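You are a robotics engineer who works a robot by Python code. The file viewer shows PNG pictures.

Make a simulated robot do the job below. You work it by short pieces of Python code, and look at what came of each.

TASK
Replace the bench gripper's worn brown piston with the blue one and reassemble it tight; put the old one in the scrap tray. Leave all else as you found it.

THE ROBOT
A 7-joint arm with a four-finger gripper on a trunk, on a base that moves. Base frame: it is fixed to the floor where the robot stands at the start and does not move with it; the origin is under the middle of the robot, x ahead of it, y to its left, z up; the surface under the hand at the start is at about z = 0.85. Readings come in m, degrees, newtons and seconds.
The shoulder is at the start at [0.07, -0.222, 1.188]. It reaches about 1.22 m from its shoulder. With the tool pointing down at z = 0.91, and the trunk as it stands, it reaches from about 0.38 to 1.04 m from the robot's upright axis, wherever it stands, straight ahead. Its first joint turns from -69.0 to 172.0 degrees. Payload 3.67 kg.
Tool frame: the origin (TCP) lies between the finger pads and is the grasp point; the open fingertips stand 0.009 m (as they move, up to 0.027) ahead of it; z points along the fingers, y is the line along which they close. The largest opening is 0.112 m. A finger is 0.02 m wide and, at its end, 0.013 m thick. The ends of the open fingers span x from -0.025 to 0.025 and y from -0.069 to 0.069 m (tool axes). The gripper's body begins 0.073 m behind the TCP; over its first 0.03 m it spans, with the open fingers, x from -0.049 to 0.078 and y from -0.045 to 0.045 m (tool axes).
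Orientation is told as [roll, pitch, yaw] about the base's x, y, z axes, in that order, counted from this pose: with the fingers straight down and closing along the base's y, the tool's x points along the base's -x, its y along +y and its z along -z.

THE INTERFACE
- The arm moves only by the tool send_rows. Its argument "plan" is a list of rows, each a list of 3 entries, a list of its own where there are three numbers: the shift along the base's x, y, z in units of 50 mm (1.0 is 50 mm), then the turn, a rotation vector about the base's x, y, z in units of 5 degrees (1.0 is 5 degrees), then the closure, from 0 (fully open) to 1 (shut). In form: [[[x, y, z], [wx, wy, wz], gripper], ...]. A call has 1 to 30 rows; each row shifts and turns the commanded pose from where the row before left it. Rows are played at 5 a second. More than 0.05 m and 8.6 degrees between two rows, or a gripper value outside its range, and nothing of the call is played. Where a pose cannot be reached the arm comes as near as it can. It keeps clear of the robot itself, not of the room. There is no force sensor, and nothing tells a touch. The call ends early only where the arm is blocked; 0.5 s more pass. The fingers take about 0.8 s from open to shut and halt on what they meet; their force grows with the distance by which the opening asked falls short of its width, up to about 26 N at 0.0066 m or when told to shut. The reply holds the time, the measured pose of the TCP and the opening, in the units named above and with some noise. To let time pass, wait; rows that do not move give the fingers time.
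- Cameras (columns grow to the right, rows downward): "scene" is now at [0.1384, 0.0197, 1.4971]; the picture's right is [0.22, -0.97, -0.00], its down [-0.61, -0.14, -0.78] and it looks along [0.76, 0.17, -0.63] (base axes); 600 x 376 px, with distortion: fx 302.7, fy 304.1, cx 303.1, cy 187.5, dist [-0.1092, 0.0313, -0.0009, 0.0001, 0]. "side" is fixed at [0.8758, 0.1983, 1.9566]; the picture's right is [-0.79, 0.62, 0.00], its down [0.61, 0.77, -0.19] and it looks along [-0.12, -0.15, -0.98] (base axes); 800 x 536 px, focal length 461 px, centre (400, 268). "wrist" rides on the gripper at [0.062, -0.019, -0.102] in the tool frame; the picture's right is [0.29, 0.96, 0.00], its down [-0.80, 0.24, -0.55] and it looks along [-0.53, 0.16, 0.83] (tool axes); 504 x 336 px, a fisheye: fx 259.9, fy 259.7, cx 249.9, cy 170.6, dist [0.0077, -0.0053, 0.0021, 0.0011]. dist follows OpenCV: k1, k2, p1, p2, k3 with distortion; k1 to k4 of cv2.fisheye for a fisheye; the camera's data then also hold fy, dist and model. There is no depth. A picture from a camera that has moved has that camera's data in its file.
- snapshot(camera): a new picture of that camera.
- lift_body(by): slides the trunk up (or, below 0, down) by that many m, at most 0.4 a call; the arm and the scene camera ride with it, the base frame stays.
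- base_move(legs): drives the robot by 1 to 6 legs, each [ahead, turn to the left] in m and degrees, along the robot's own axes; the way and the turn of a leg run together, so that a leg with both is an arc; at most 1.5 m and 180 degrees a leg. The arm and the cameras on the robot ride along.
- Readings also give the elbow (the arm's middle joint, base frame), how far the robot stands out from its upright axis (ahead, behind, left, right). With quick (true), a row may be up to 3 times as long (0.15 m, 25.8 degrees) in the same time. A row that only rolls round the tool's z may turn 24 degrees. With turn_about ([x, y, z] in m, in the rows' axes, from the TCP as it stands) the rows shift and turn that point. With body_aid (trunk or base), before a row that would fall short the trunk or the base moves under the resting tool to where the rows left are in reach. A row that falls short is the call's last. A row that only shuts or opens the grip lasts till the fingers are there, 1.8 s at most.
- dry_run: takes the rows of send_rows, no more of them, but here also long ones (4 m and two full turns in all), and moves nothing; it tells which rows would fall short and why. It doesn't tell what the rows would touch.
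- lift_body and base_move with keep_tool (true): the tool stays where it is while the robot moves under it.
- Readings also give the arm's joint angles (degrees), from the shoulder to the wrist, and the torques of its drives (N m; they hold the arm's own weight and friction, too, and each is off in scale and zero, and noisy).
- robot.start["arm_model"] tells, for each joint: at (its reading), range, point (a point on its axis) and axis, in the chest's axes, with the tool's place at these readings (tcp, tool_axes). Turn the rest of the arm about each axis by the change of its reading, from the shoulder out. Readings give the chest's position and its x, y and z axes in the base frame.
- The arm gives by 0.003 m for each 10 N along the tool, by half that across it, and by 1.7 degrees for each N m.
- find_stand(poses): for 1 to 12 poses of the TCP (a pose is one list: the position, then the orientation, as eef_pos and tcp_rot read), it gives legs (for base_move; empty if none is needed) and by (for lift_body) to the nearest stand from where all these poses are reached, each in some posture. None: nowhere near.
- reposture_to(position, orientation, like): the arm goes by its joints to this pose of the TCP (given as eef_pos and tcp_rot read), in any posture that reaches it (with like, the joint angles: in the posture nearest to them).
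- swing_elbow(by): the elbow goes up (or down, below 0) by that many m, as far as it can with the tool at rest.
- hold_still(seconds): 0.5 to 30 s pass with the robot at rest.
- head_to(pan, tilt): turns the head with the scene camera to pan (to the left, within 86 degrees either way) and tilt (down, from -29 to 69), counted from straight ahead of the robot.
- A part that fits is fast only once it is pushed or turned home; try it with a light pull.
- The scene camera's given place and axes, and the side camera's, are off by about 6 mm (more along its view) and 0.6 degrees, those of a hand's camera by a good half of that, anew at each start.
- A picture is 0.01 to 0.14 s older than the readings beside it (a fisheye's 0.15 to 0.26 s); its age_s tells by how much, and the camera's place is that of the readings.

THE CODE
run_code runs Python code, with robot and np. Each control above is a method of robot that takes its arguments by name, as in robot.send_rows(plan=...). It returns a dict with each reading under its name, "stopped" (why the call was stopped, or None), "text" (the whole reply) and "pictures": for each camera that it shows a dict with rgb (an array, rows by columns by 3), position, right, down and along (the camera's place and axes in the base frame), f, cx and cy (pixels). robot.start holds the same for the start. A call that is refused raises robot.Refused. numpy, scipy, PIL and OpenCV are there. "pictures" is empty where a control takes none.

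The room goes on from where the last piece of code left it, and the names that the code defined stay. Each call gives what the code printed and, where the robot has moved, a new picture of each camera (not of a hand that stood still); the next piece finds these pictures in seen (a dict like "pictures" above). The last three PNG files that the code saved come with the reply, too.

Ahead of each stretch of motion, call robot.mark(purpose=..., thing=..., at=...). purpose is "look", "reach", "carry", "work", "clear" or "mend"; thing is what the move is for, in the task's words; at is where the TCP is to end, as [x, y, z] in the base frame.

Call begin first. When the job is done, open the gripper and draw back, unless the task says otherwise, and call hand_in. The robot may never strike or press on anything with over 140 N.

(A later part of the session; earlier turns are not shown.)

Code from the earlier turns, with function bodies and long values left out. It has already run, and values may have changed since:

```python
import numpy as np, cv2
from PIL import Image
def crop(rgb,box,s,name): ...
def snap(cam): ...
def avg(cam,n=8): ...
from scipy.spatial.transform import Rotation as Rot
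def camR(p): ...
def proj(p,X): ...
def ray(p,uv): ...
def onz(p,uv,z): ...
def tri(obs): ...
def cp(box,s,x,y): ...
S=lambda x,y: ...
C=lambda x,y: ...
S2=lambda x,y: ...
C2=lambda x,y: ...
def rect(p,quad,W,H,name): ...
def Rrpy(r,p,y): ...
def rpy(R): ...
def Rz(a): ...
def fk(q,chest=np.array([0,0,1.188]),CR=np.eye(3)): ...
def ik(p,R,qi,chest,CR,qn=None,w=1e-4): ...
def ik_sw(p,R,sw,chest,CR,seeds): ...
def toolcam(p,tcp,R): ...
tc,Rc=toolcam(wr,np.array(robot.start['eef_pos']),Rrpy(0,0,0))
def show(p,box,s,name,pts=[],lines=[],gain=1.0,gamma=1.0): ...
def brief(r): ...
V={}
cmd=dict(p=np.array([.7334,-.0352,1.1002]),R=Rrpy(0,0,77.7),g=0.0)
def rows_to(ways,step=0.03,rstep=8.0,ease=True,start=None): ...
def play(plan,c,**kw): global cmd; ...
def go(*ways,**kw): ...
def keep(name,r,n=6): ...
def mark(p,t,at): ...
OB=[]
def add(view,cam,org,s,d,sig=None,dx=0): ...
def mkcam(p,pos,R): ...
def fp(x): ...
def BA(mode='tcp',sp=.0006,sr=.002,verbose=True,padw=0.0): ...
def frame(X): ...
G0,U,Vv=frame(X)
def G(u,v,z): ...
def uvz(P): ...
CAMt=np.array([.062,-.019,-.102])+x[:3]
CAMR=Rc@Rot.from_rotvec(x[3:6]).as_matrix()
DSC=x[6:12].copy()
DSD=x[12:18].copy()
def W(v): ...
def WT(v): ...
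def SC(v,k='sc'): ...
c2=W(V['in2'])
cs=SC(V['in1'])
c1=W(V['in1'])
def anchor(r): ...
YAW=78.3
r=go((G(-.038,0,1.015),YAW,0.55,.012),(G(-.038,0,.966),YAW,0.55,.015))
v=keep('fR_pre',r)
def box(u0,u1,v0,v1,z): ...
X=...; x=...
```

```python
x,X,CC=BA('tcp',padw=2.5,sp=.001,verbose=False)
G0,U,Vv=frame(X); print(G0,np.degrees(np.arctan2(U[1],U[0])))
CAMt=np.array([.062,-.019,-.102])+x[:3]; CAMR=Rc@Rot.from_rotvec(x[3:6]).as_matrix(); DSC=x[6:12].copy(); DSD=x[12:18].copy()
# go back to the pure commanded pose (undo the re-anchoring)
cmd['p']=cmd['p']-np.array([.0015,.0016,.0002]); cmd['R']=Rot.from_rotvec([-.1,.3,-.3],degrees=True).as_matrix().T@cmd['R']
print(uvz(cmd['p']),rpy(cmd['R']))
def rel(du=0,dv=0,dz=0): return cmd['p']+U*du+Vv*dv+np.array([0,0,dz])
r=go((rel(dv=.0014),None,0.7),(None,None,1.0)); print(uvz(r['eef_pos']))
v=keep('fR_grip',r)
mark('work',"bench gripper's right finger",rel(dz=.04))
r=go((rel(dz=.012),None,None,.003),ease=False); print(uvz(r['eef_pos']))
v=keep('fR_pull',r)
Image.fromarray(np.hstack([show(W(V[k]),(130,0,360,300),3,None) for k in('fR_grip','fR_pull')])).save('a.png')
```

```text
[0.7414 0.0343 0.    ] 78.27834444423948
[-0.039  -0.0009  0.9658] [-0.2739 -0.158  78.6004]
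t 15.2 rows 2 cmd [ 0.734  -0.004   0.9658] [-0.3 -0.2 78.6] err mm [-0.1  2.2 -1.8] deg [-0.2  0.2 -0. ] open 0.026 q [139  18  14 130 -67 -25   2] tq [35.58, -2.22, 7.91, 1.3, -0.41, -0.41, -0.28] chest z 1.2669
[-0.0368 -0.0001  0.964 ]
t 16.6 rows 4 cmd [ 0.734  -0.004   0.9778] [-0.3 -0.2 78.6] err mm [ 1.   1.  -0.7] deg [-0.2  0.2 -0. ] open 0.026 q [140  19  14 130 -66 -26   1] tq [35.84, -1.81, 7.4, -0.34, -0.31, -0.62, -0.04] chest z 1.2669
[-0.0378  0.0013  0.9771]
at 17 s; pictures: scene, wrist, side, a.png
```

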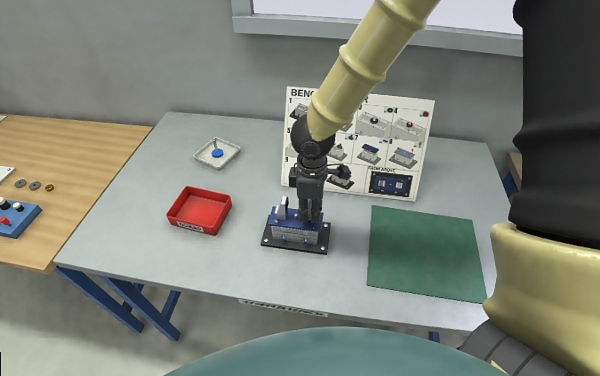

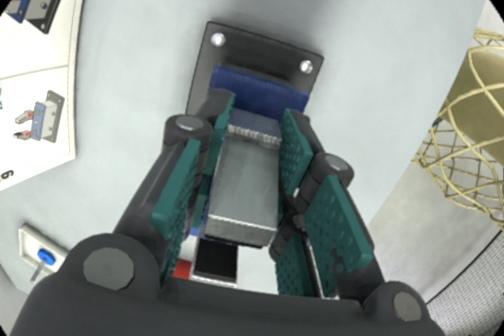

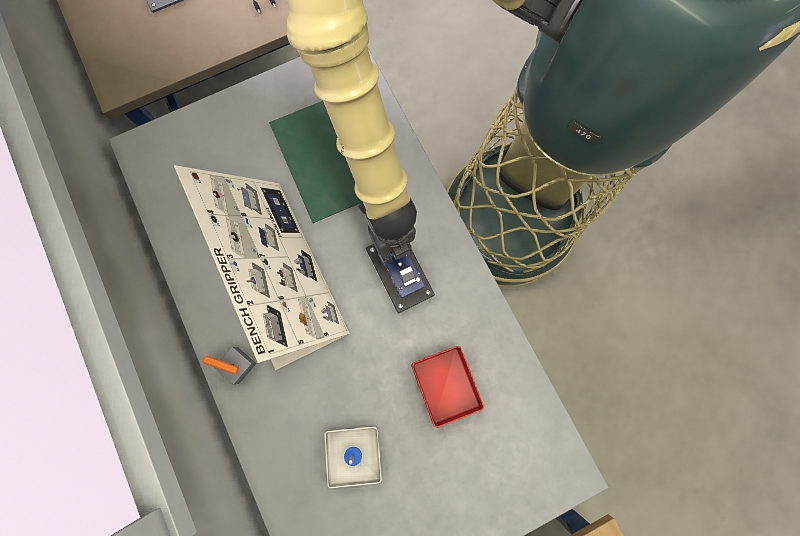

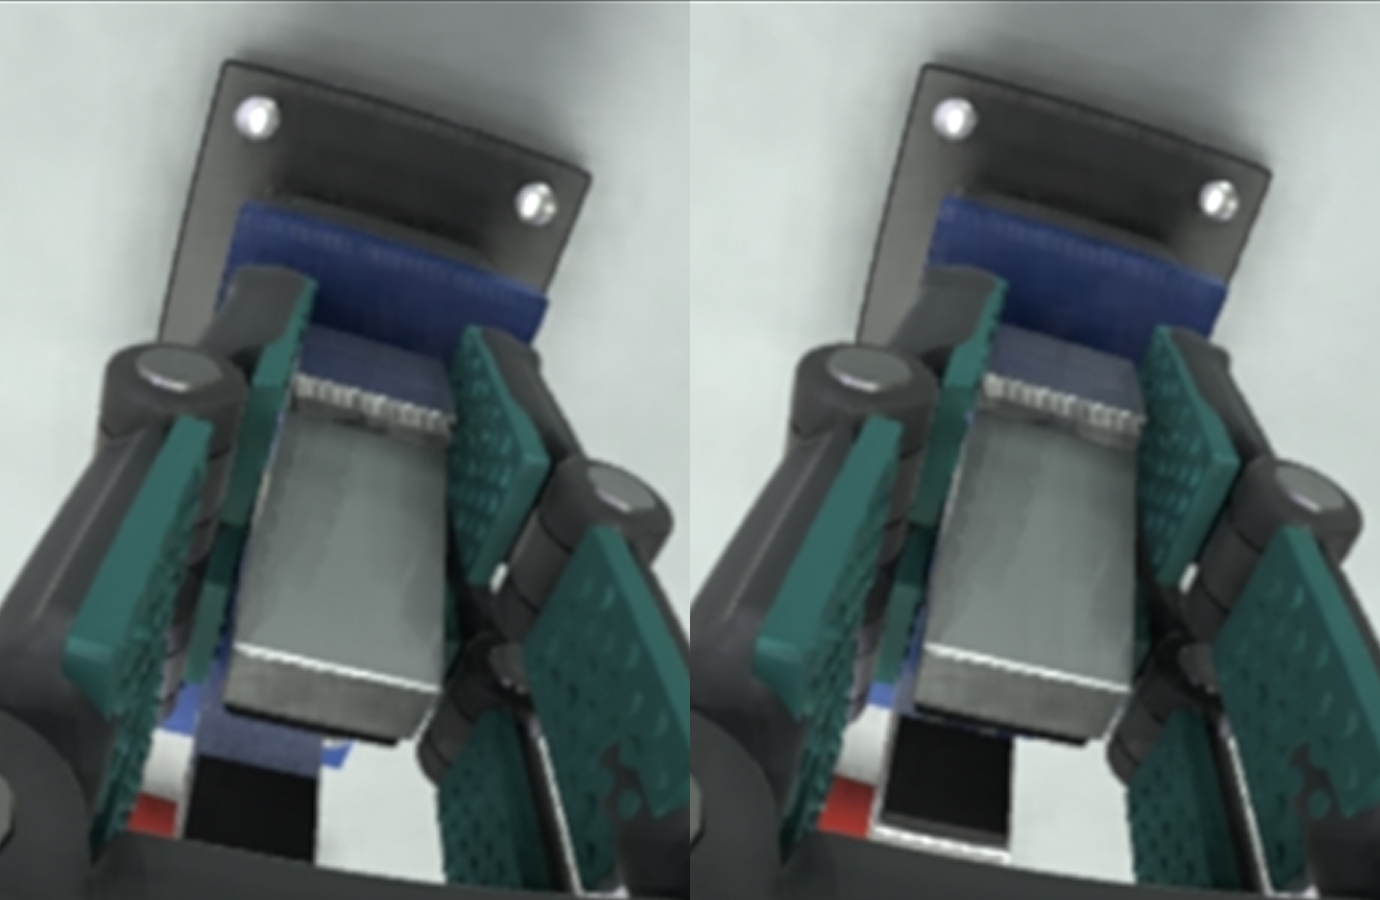

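```python
mark('carry',"bench gripper's right finger",G(-.45,.02,.889))
r=go((rel(dz=.025),None,None,.012),(G(-.06,0,1.02),None,None,.02)); print(uvz(r['eef_pos']))
v=keep('fR_up',r)
show(SC(v),(255,165,345,260),12,'b.png',lines=[box(-.0685,.0685,-.029,.029,.927)])
show(W(v),(130,0,360,300),4,'a.png')
```

```text
t 18.3 rows 6 cmd [ 0.7293 -0.0245  1.02  ] [-0.3 -0.2 78.6] err mm [0.3 0.7 0. ] deg [-0.1  0.2 -0. ] open 0.026 q [145  24  14 132 -63 -31  -3] tq [31.9, -3.84, 7.5, -0.27, -0.29, -0.57, -0.09] chest z 1.2684
[-0.0593  0.0002  1.02  ]
at 18 s; pictures: scene, wrist, side, b.png, a.png
```

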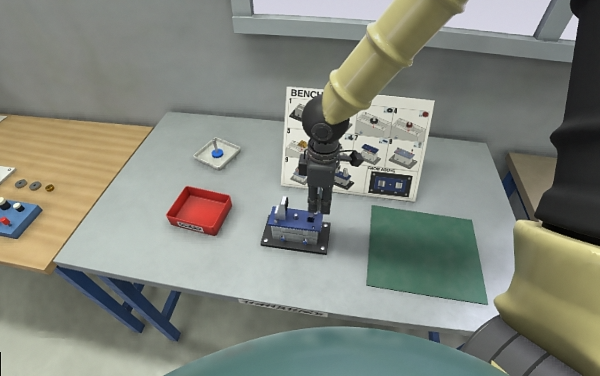

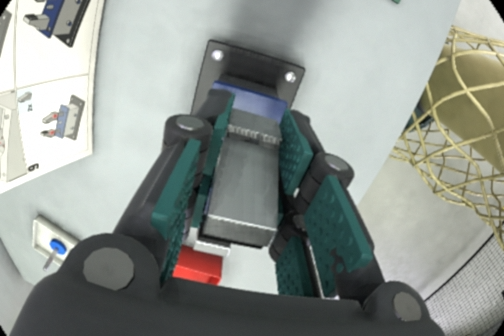

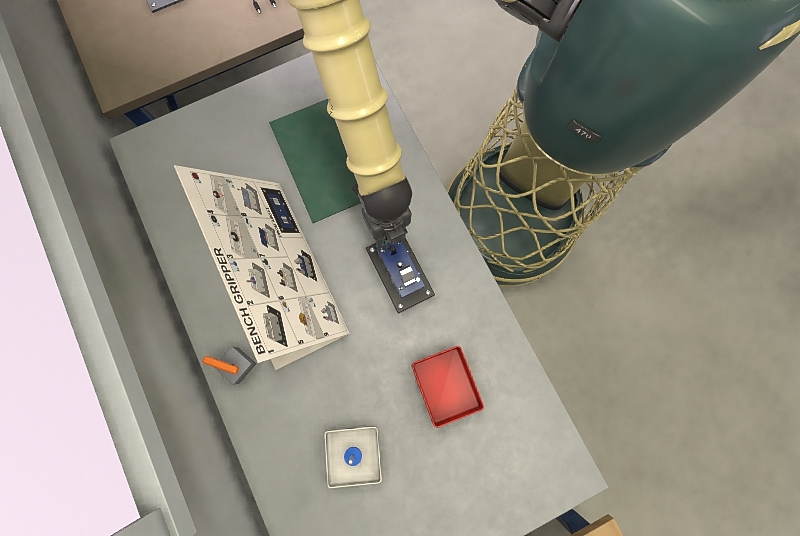

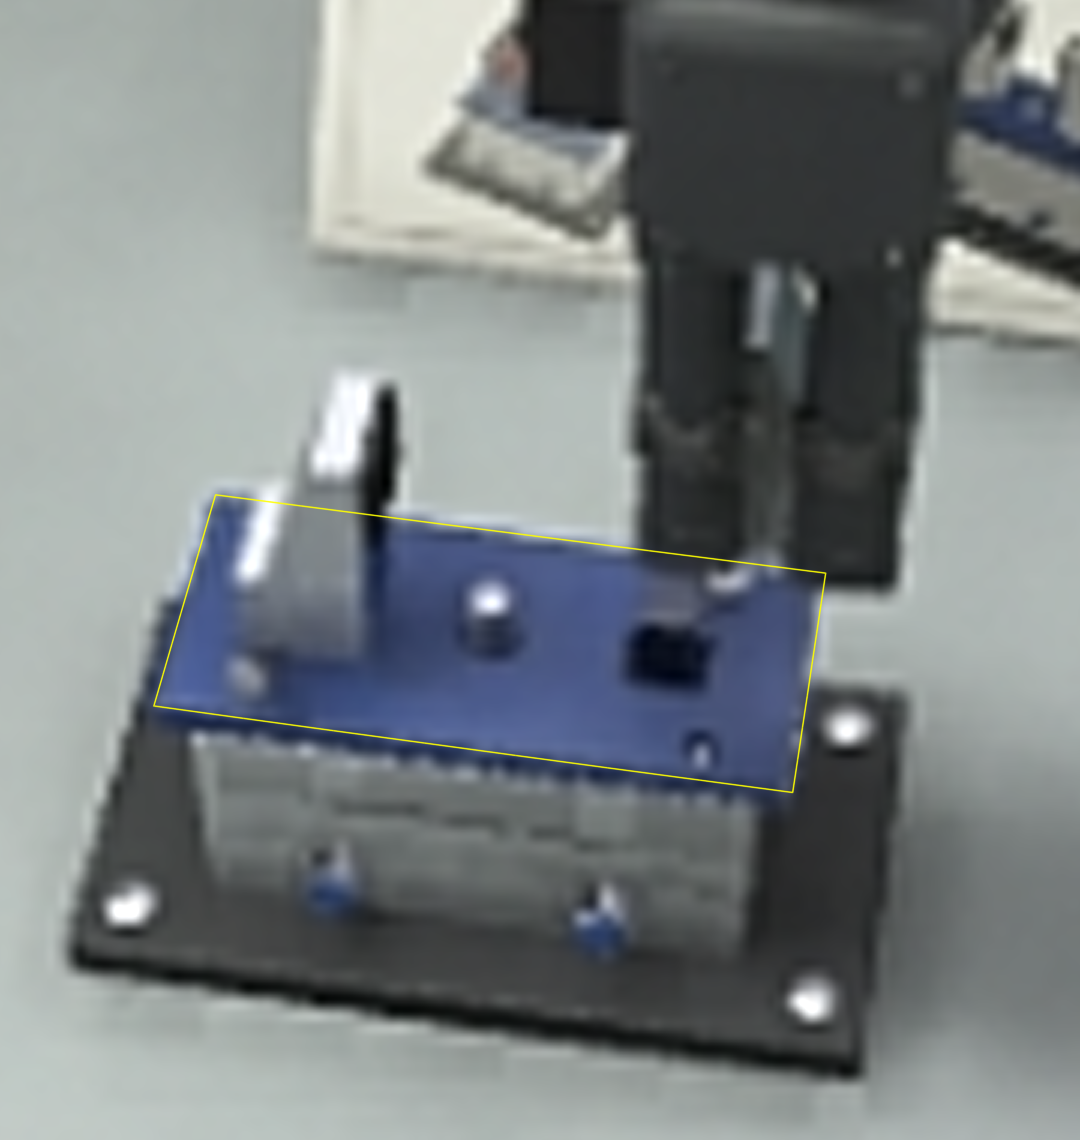

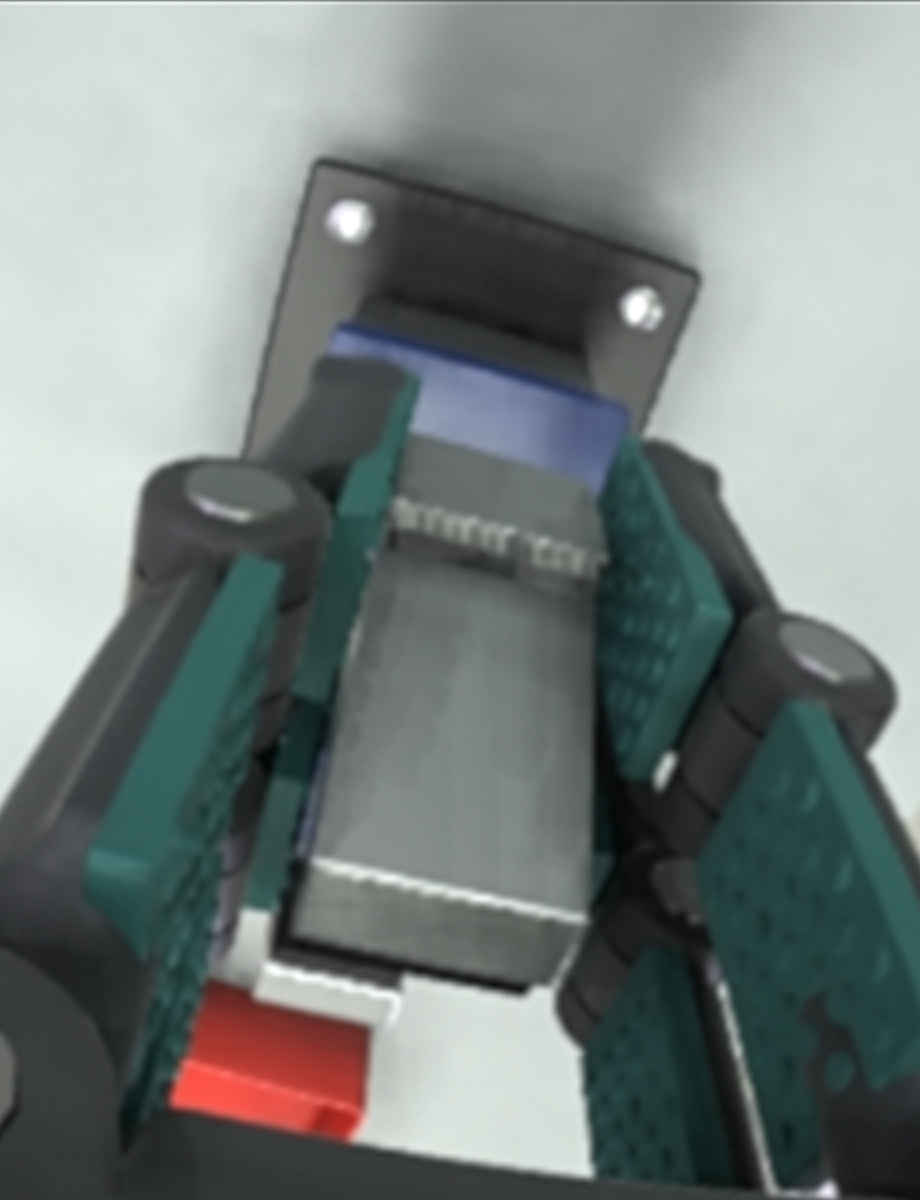

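```python
SET={}
plan,c=rows_to([(G(-.40,.02,.98),YAW,None,.035),(G(-.45,.02,.92),None,None,.025),(G(-.45,.02,.895),None,None,.012)])
print(robot.dry_run(plan=plan)['text'])
r=play(plan,c); print(uvz(r['eef_pos']))
keep('fR_m0',r)
r=go((G(-.45,.02,.8865),None,None,.003),ease=False); print(uvz(r['eef_pos']))
v=keep('fR_m1',r)
Image.fromarray(np.hstack([show(W(V[k]),(130,0,360,300),3,None) for k in('fR_m0','fR_m1')])).save('a.png')
show(SC(v),(400,190,500,300),9,'b.png')
```

```text
every row is in reach
t 22.4 rows 19 cmd [ 0.6696 -0.4104  0.895 ] [ 0.   0.  78.3] err mm [ 1.9  1.2 -1.2] deg [ 0.   0.  -0.2] open 0.026 q [148  37 -38 131 -67  -4 -44] tq [22.85, -21.74, 0.04, 3.13, -0.36, -0.5, -0.28] chest z 1.2683
[-0.4484  0.0216  0.8938]
t 23.2 rows 3 cmd [ 0.6696 -0.4104  0.8865] [ 0.   0.  78.3] err mm [-0.1  0.5  0.3] deg [-0.1  0.1 -0.3] open 0.026 q [146  36 -38 131 -67  -3 -43] tq [23.75, -19.29, 1.08, 1.99, -0.39, -0.66, -0.2] chest z 1.2684
[-0.4495  0.0198  0.8868]
at 23 s; pictures: scene, wrist, side, a.png, b.png
```

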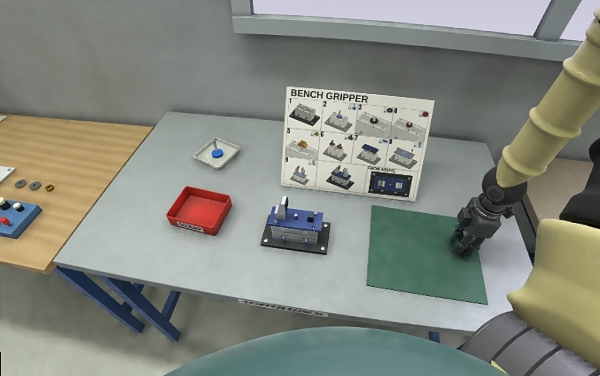

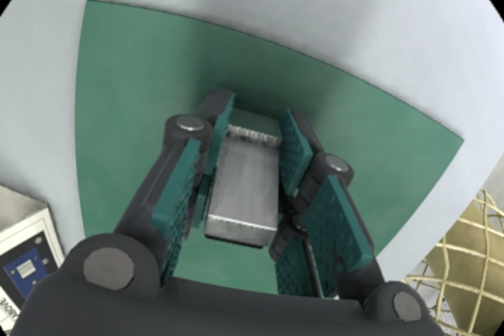

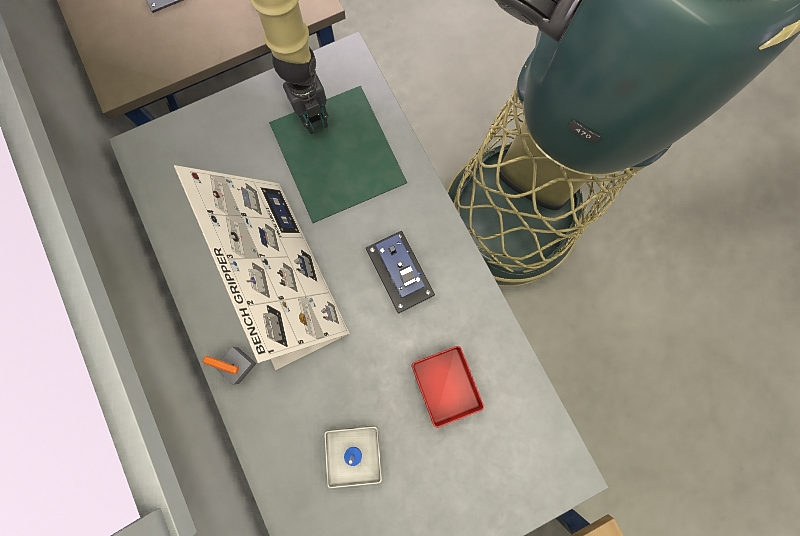

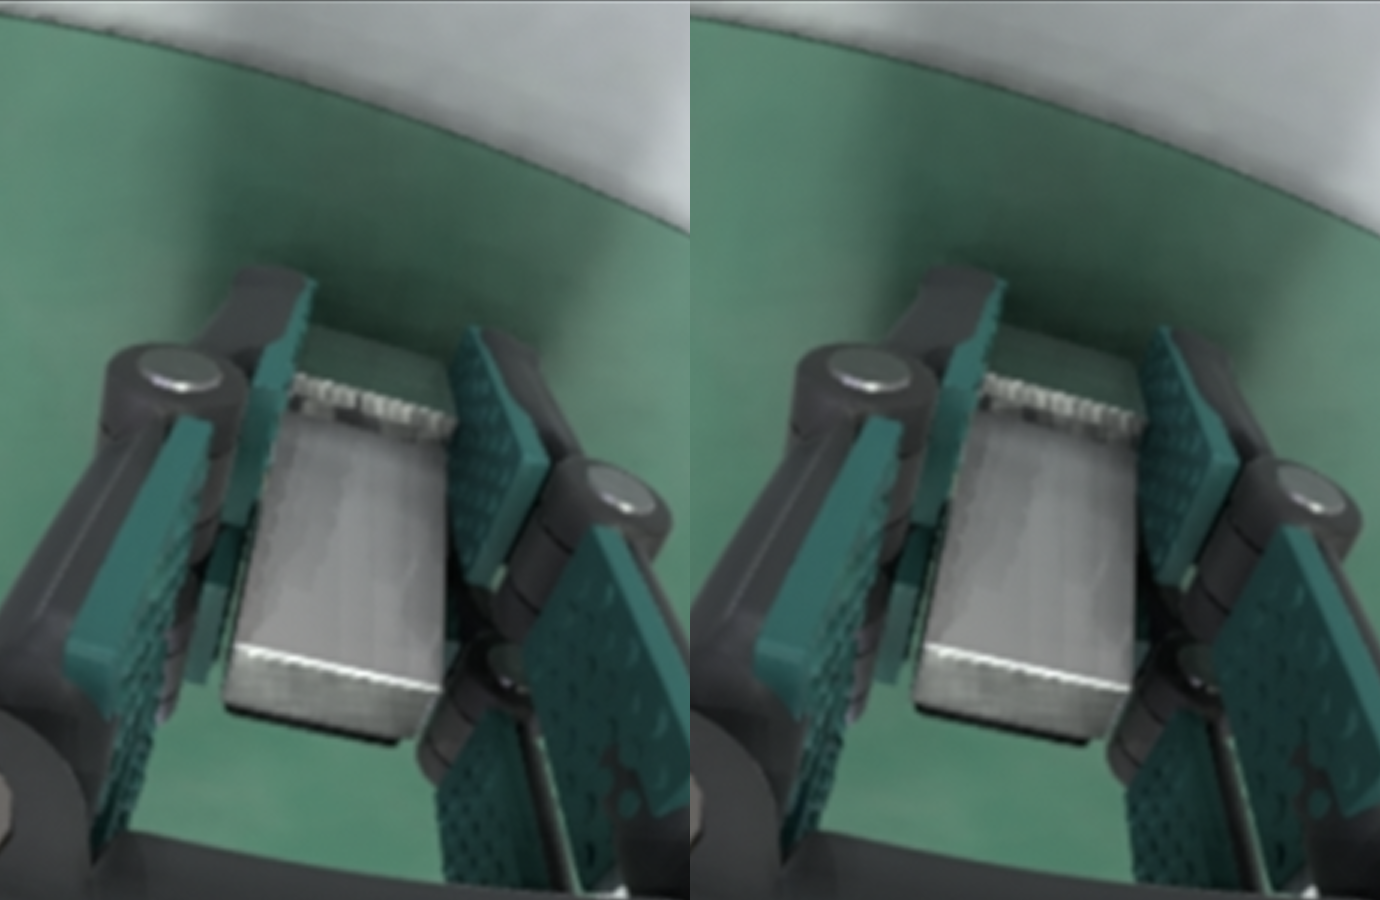

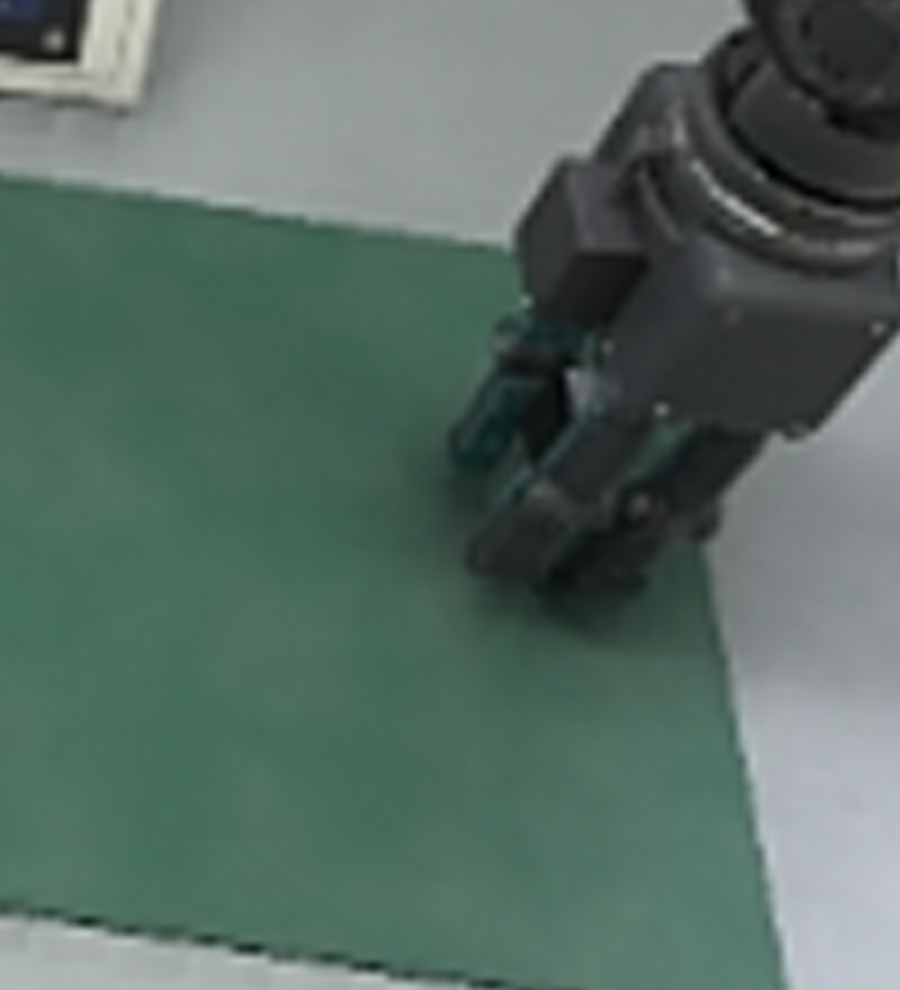

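```python
SET['fR']=dict(cmd)
mark('clear',"bench gripper's right finger",G(-.45,.02,.97))
r=go((None,None,0.55)); keep('fR_rel',r)
r=go((G(-.45,.02,.965),None,None,.025),ease=False); keep('fR_left',r)
mark('reach',"bench gripper's left finger",G(.038,0,.966))
r=go((G(-.38,.02,1.01),None,None,.035),(G(-.02,0,1.045),None,None,.04),(G(.02,0,1.04),None,None,.02)); print(uvz(r['eef_pos']))
v=keep('in3',r)
Image.fromarray(np.hstack([show(W(V[k]),(130,0,360,300),2,None) for k in('fR_m1','fR_rel','fR_left')])).save('a.png')
show(W(v),(150,0,350,240),5,'b.png',lines=[box(-.0685,.0685,-.029,.029,.927)],pts=[G(-.048,.021,.932),G(-.048,-.021,.927)])
```

```text
t 24.0 rows 1 cmd [ 0.6696 -0.4104  0.8865] [ 0.   0.  78.3] err mm [ 0.5  1.9 -0.8] deg [ 0.   0.  -0.3] open 0.0505 q [146  36 -38 131 -67  -3 -43] tq [24.11, -22.36, 1.25, 2.33, -0.18, -0.52, 0.04] chest z 1.2683
t 25.3 rows 4 cmd [ 0.6696 -0.4104  0.965 ] [ 0.   0.  78.3] err mm [0.5 1.5 0.2] deg [-0.1  0.  -0.3] open 0.0505 q [163  37 -41 133 -60 -16 -53] tq [17.54, -24.99, 5.39, 2.12, -0.59, -0.73, 0.04] chest z 1.2683
t 29.3 rows 18 cmd [0.7455 0.0538 1.04  ] [ 0.   0.  78.3] err mm [ 0.7  1.7 -0.5] deg [-0.1  0.  -0.2] open 0.0505 q [147   7  14 126 -32 -26 -23] tq [34.97, 5.11, 4.39, -2.28, -0.44, -0.66, -0.14] chest z 1.2681
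[0.0218 0.0003 1.0395]
at 29 s; pictures: scene, wrist, side, a.png, b.png
```

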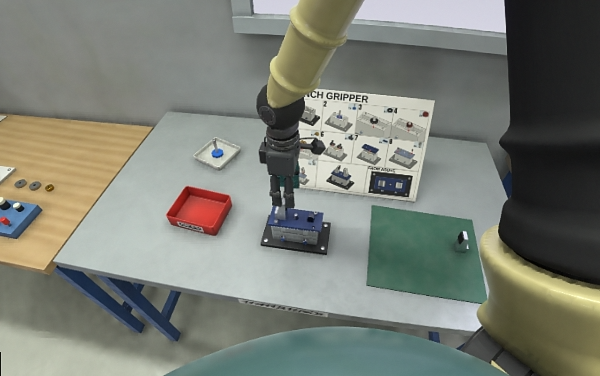

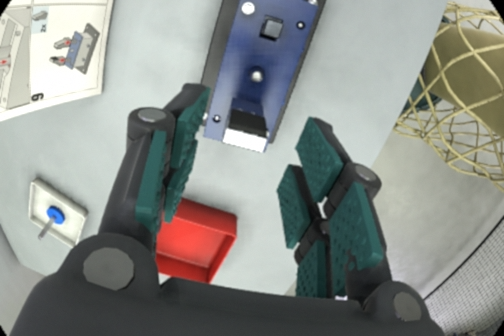

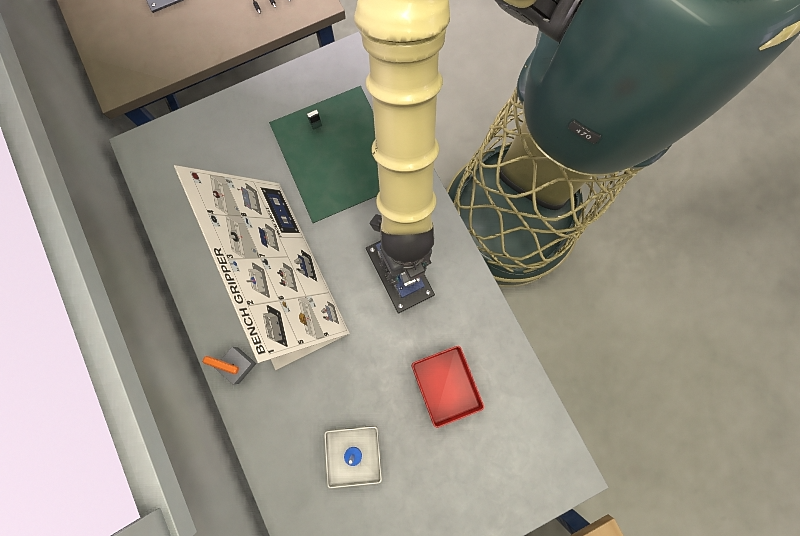

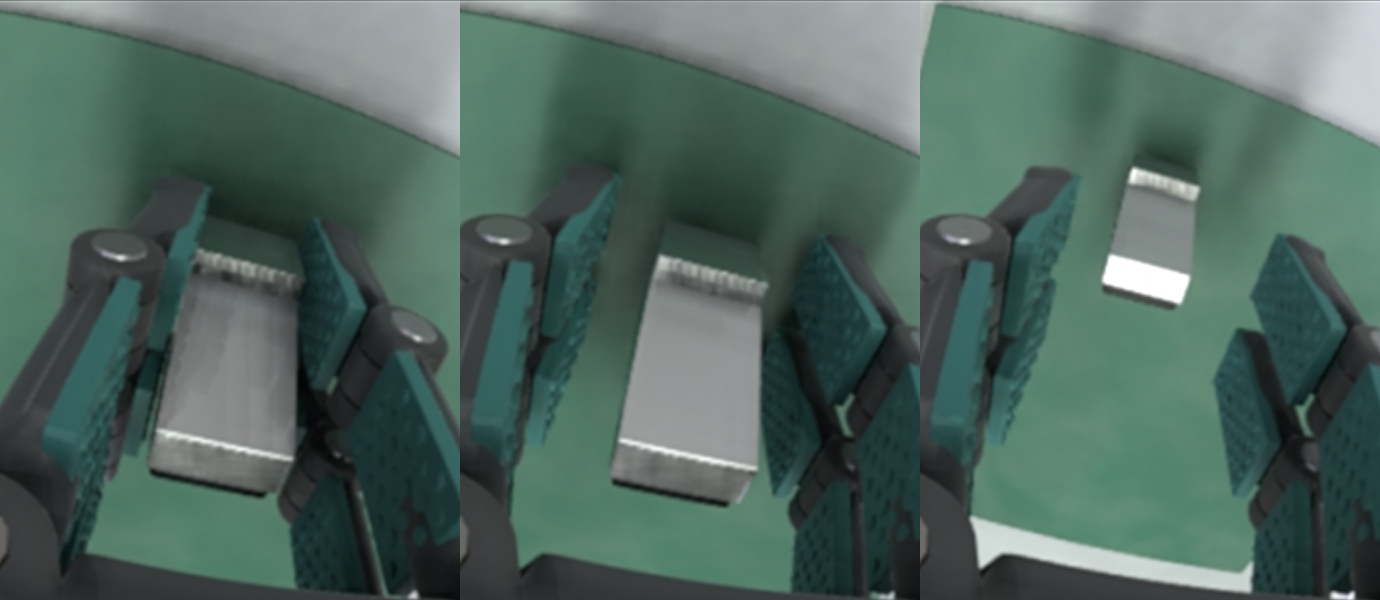

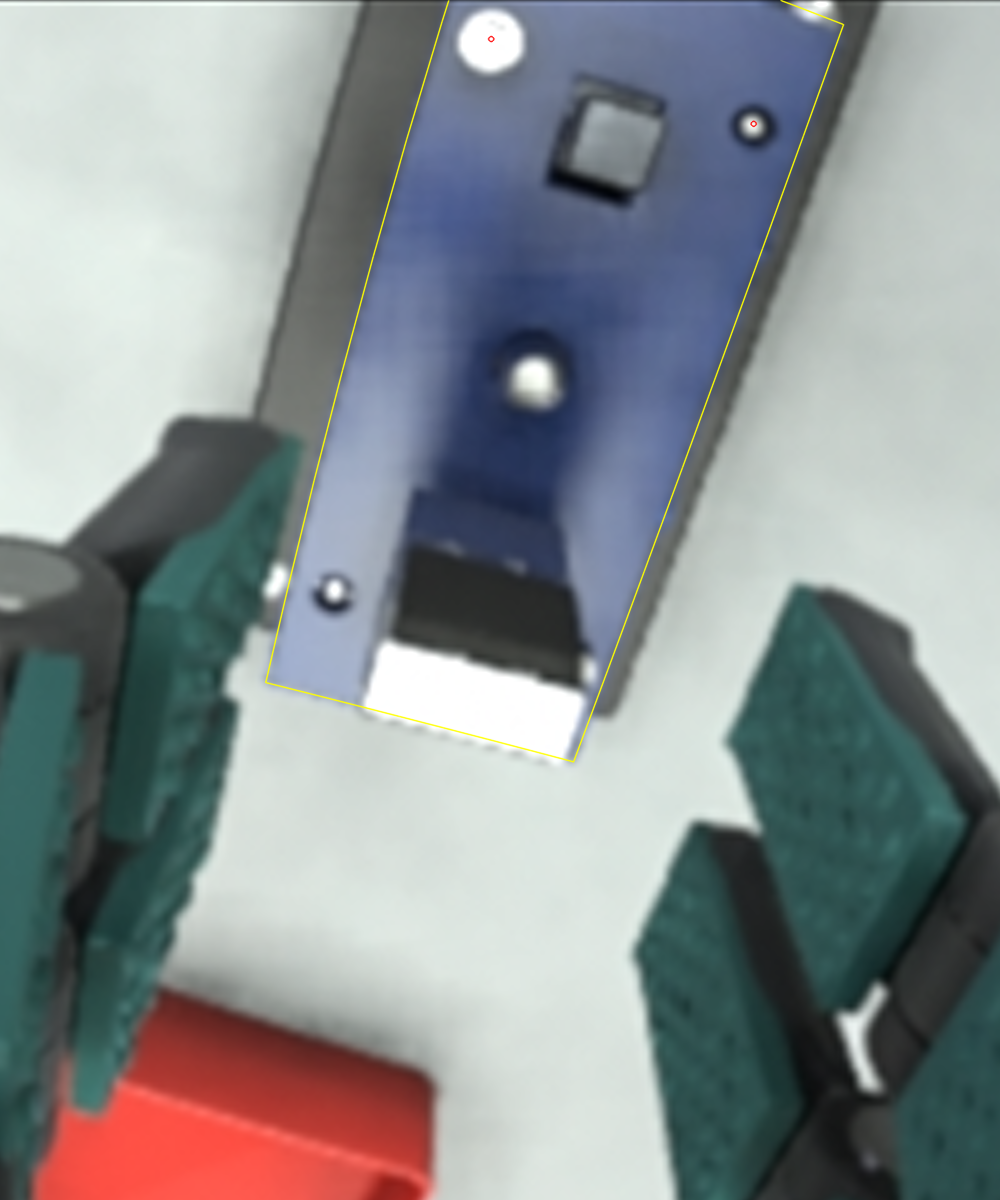

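```python
OFF=np.array([.0006,.0013,-.0004])
cmd['p']=cmd['p']+OFF; cmd['R']=Rrpy(0,0,78.1); SET['fR']['p']=SET['fR']['p']+OFF; SET['fR']['R']=cmd['R']
r=go((G(.038,0,1.022),YAW,None,.015),(G(.038,0,.9655),None,None,.015)); print(uvz(r['eef_pos']))
v=keep('fL_pre',r)
def WC(v): 
    T=v['cmd']['p']; R=v['cmd']['R']; return mkcam(v['w'],T+R@CAMt,R@CAMR)
show(WC(v),(100,0,400,300),4,'a.png',lines=[box(-.0685,.0685,-.029,.029,.927),box(.034,.024,-.013,.013,.995)],pts=[G(0,0,.941)])
```

```text
t 31.0 rows 7 cmd [0.7492 0.0715 0.9655] [ 0.   0.  78.3] err mm [ 0.4  1.4 -1.7] deg [0.1 0.1 0.3] open 0.0505 q [139   2  12 124 -33 -18 -21] tq [38.55, 4.95, 3.94, -1.22, -0.55, -0.57, -0.13] chest z 1.2681
[0.0395 0.0001 0.9638]
at 31 s; pictures: scene, wrist, side, a.png
```

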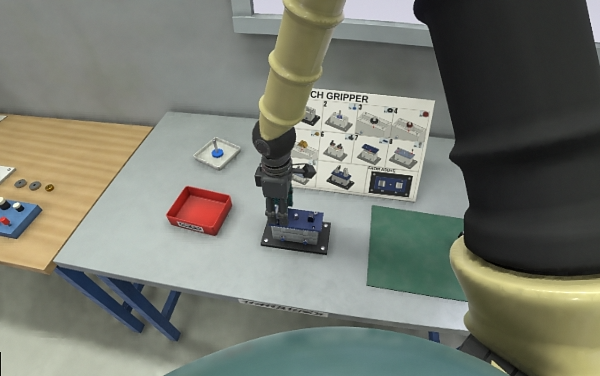

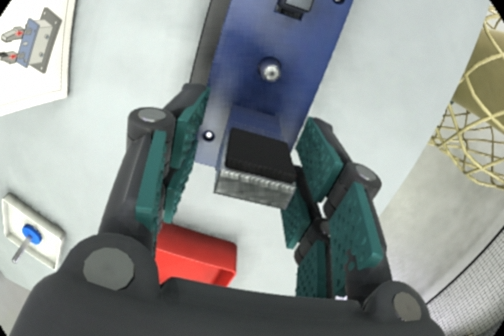

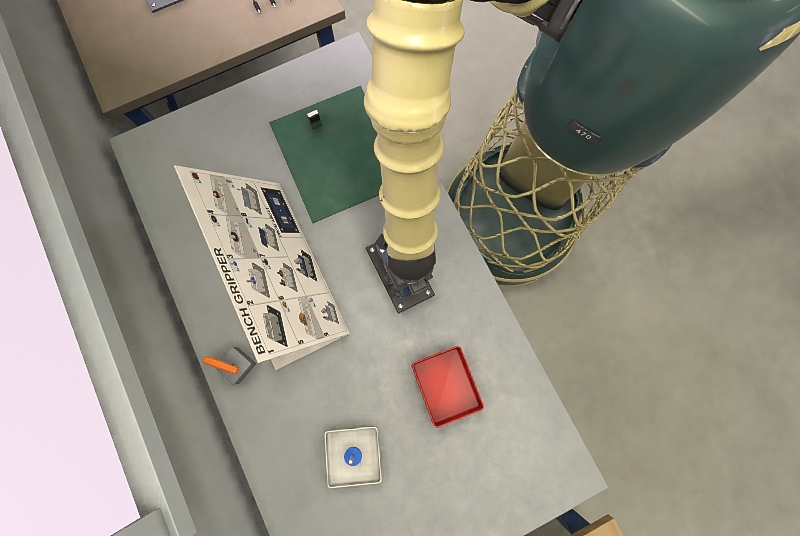

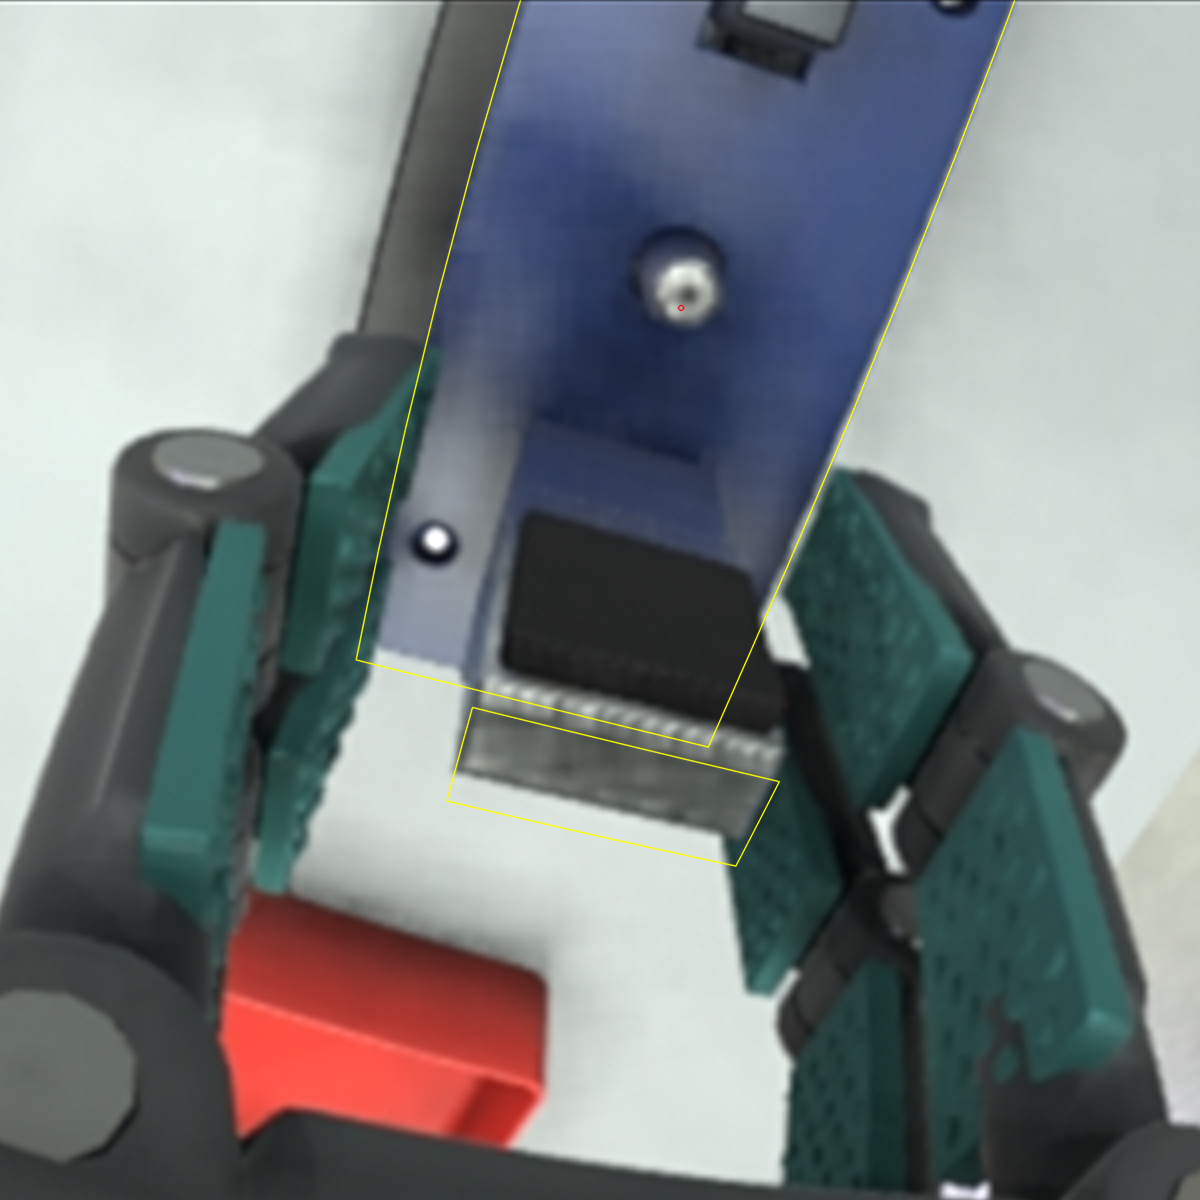

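```python
r=go((None,None,1.0)); keep('fL_grip',r)
mark('work',"bench gripper's left finger",rel(dz=.04))
r=go((rel(dz=.012),None,None,.003),ease=False); v=keep('fL_pull',r)
Image.fromarray(np.hstack([show(W(V[k]),(130,0,360,300),3,None) for k in('fL_grip','fL_pull')])).save('a.png')
```

```text
t 32.2 rows 1 cmd [0.7492 0.0715 0.9655] [ 0.   0.  78.3] err mm [ 0.8  1.2 -1.7] deg [0.1 0.1 0.3] open 0.026 q [139   2  12 124 -33 -18 -21] tq [37.62, 6.2, 4.01, -0.91, -0.3, -0.74, -0.16] chest z 1.2681
t 34.0 rows 4 cmd [0.7492 0.0715 0.9775] [ 0.   0.  78.3] err mm [0.6 0.6 0.8] deg [0.1 0.1 0.3] open 0.026 q [140   3  13 124 -33 -19 -21] tq [37.09, 5.84, 3.31, -1.85, -0.29, -0.5, 0.1] chest z 1.2681
at 34 s; pictures: scene, wrist, side, a.png
```

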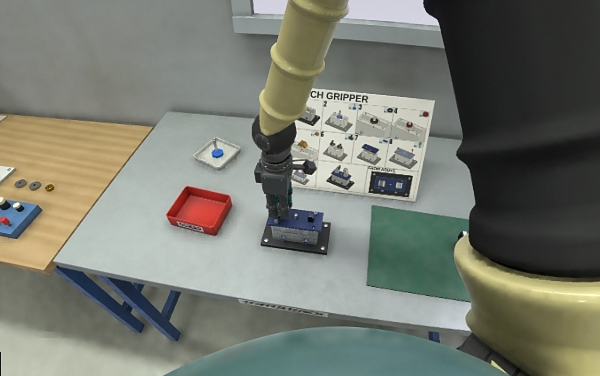

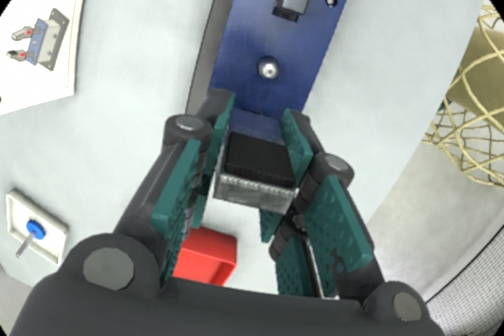

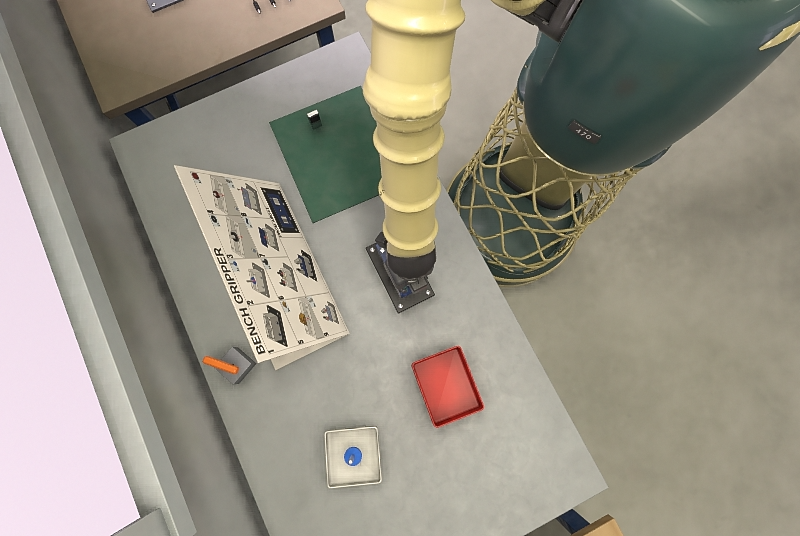

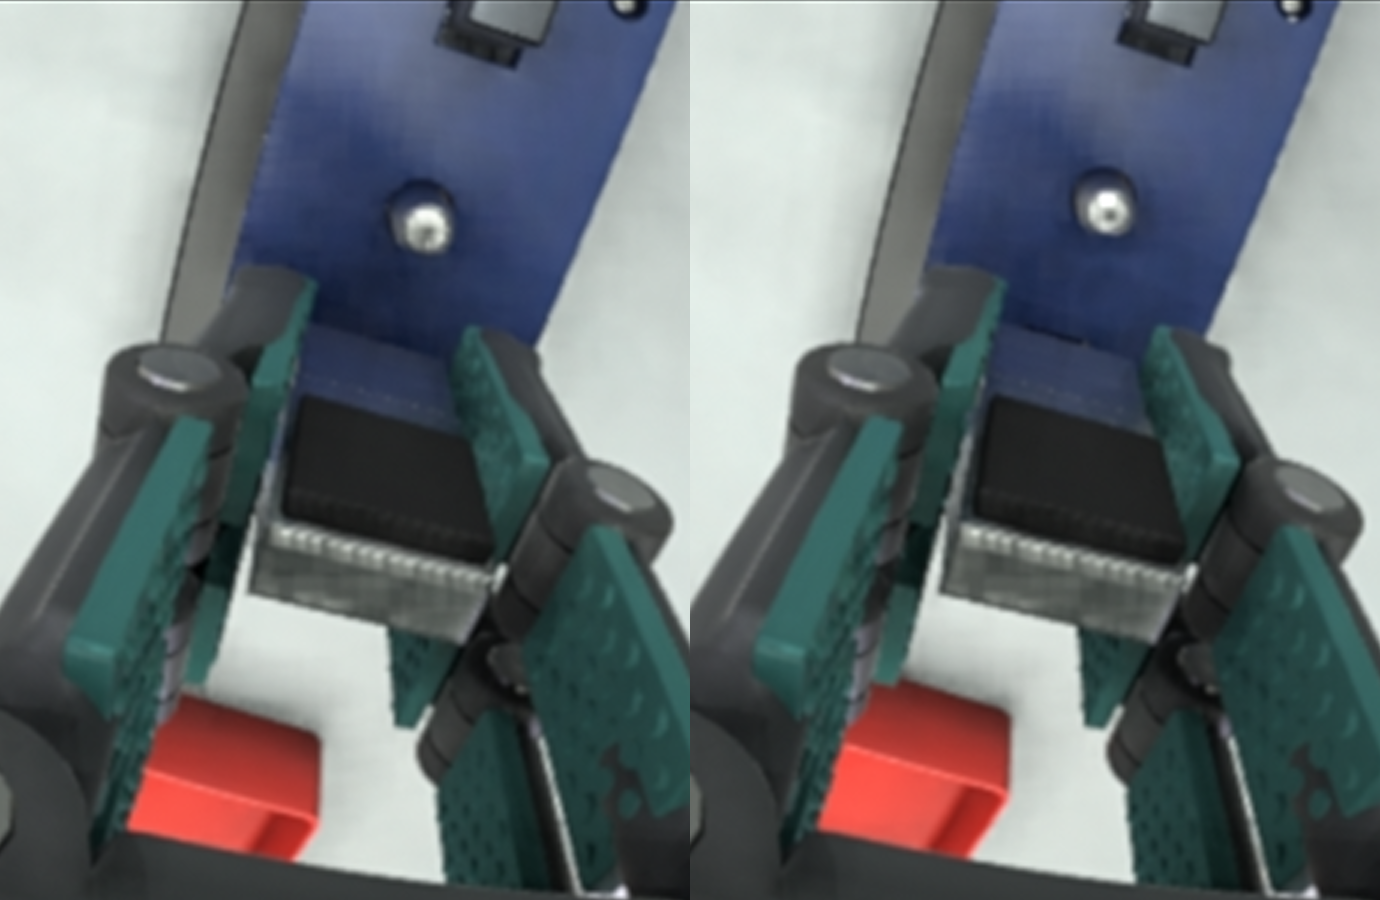

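```python
mark('carry',"bench gripper's left finger",G(-.45,.095,.887))
r=go((G(.038,0,1.0),None,None,.012),(G(-.02,.01,1.015),None,None,.025),(G(-.40,.09,.98),None,None,.04),(G(-.45,.095,.925),None,None,.025),(G(-.45,.095,.897),None,None,.012),(G(-.45,.095,.887),None,None,.004))
keep('fL_m1',r); SET['fL']=dict(cmd)
mark('clear',"bench gripper's left finger",G(-.45,.095,.97))
r=go((None,None,0.55)); keep('fL_rel',r)
r=go((G(-.45,.095,.975),None,None,.025),ease=False); v=keep('fL_left',r)
Image.fromarray(np.hstack([show(W(V[k]),(130,0,360,300),2,None) for k in('fL_m1','fL_rel','fL_left')])).save('a.png')
show(SC(v,'sd'),(195,335,265,395),14,'b.png')
show(SC(v,'sd'),(360,225,440,315),11,'c.png',pts=[G(.048,-.021,.932),G(-.048,.021,.932)])
```

```text
t 39.4 rows 25 cmd [ 0.743  -0.4257  0.887 ] [ 0.   0.  78.3] err mm [-0.5  1.2  0.7] deg [0.2 0.1 0.3] open 0.026 q [150  44 -32 122 -59 -16 -54] tq [23.55, -25.69, 3.69, -0.36, -0.36, -0.59, -0.05] chest z 1.2677
t 39.9 rows 1 cmd [ 0.743  -0.4257  0.887 ] [ 0.   0.  78.3] err mm [-0.7 -0.   0.2] deg [0.2 0.1 0.2] open 0.0506 q [150  44 -32 122 -59 -16 -54] tq [22.94, -28.04, 5.83, -0.39, -0.06, -0.58, -0.08] chest z 1.2677
t 41.2 rows 4 cmd [ 0.743  -0.4257  0.975 ] [ 0.   0.  78.3] err mm [0.5 1.8 0.6] deg [ 0.2 -0.   0.3] open 0.0506 q [163  40 -36 124 -51 -25 -62] tq [21.77, -26.9, 7.52, -2.61, -0.45, -0.73, -0.04] chest z 1.268
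at 41 s; pictures: scene, wrist, side, a.png, b.png, c.png
```

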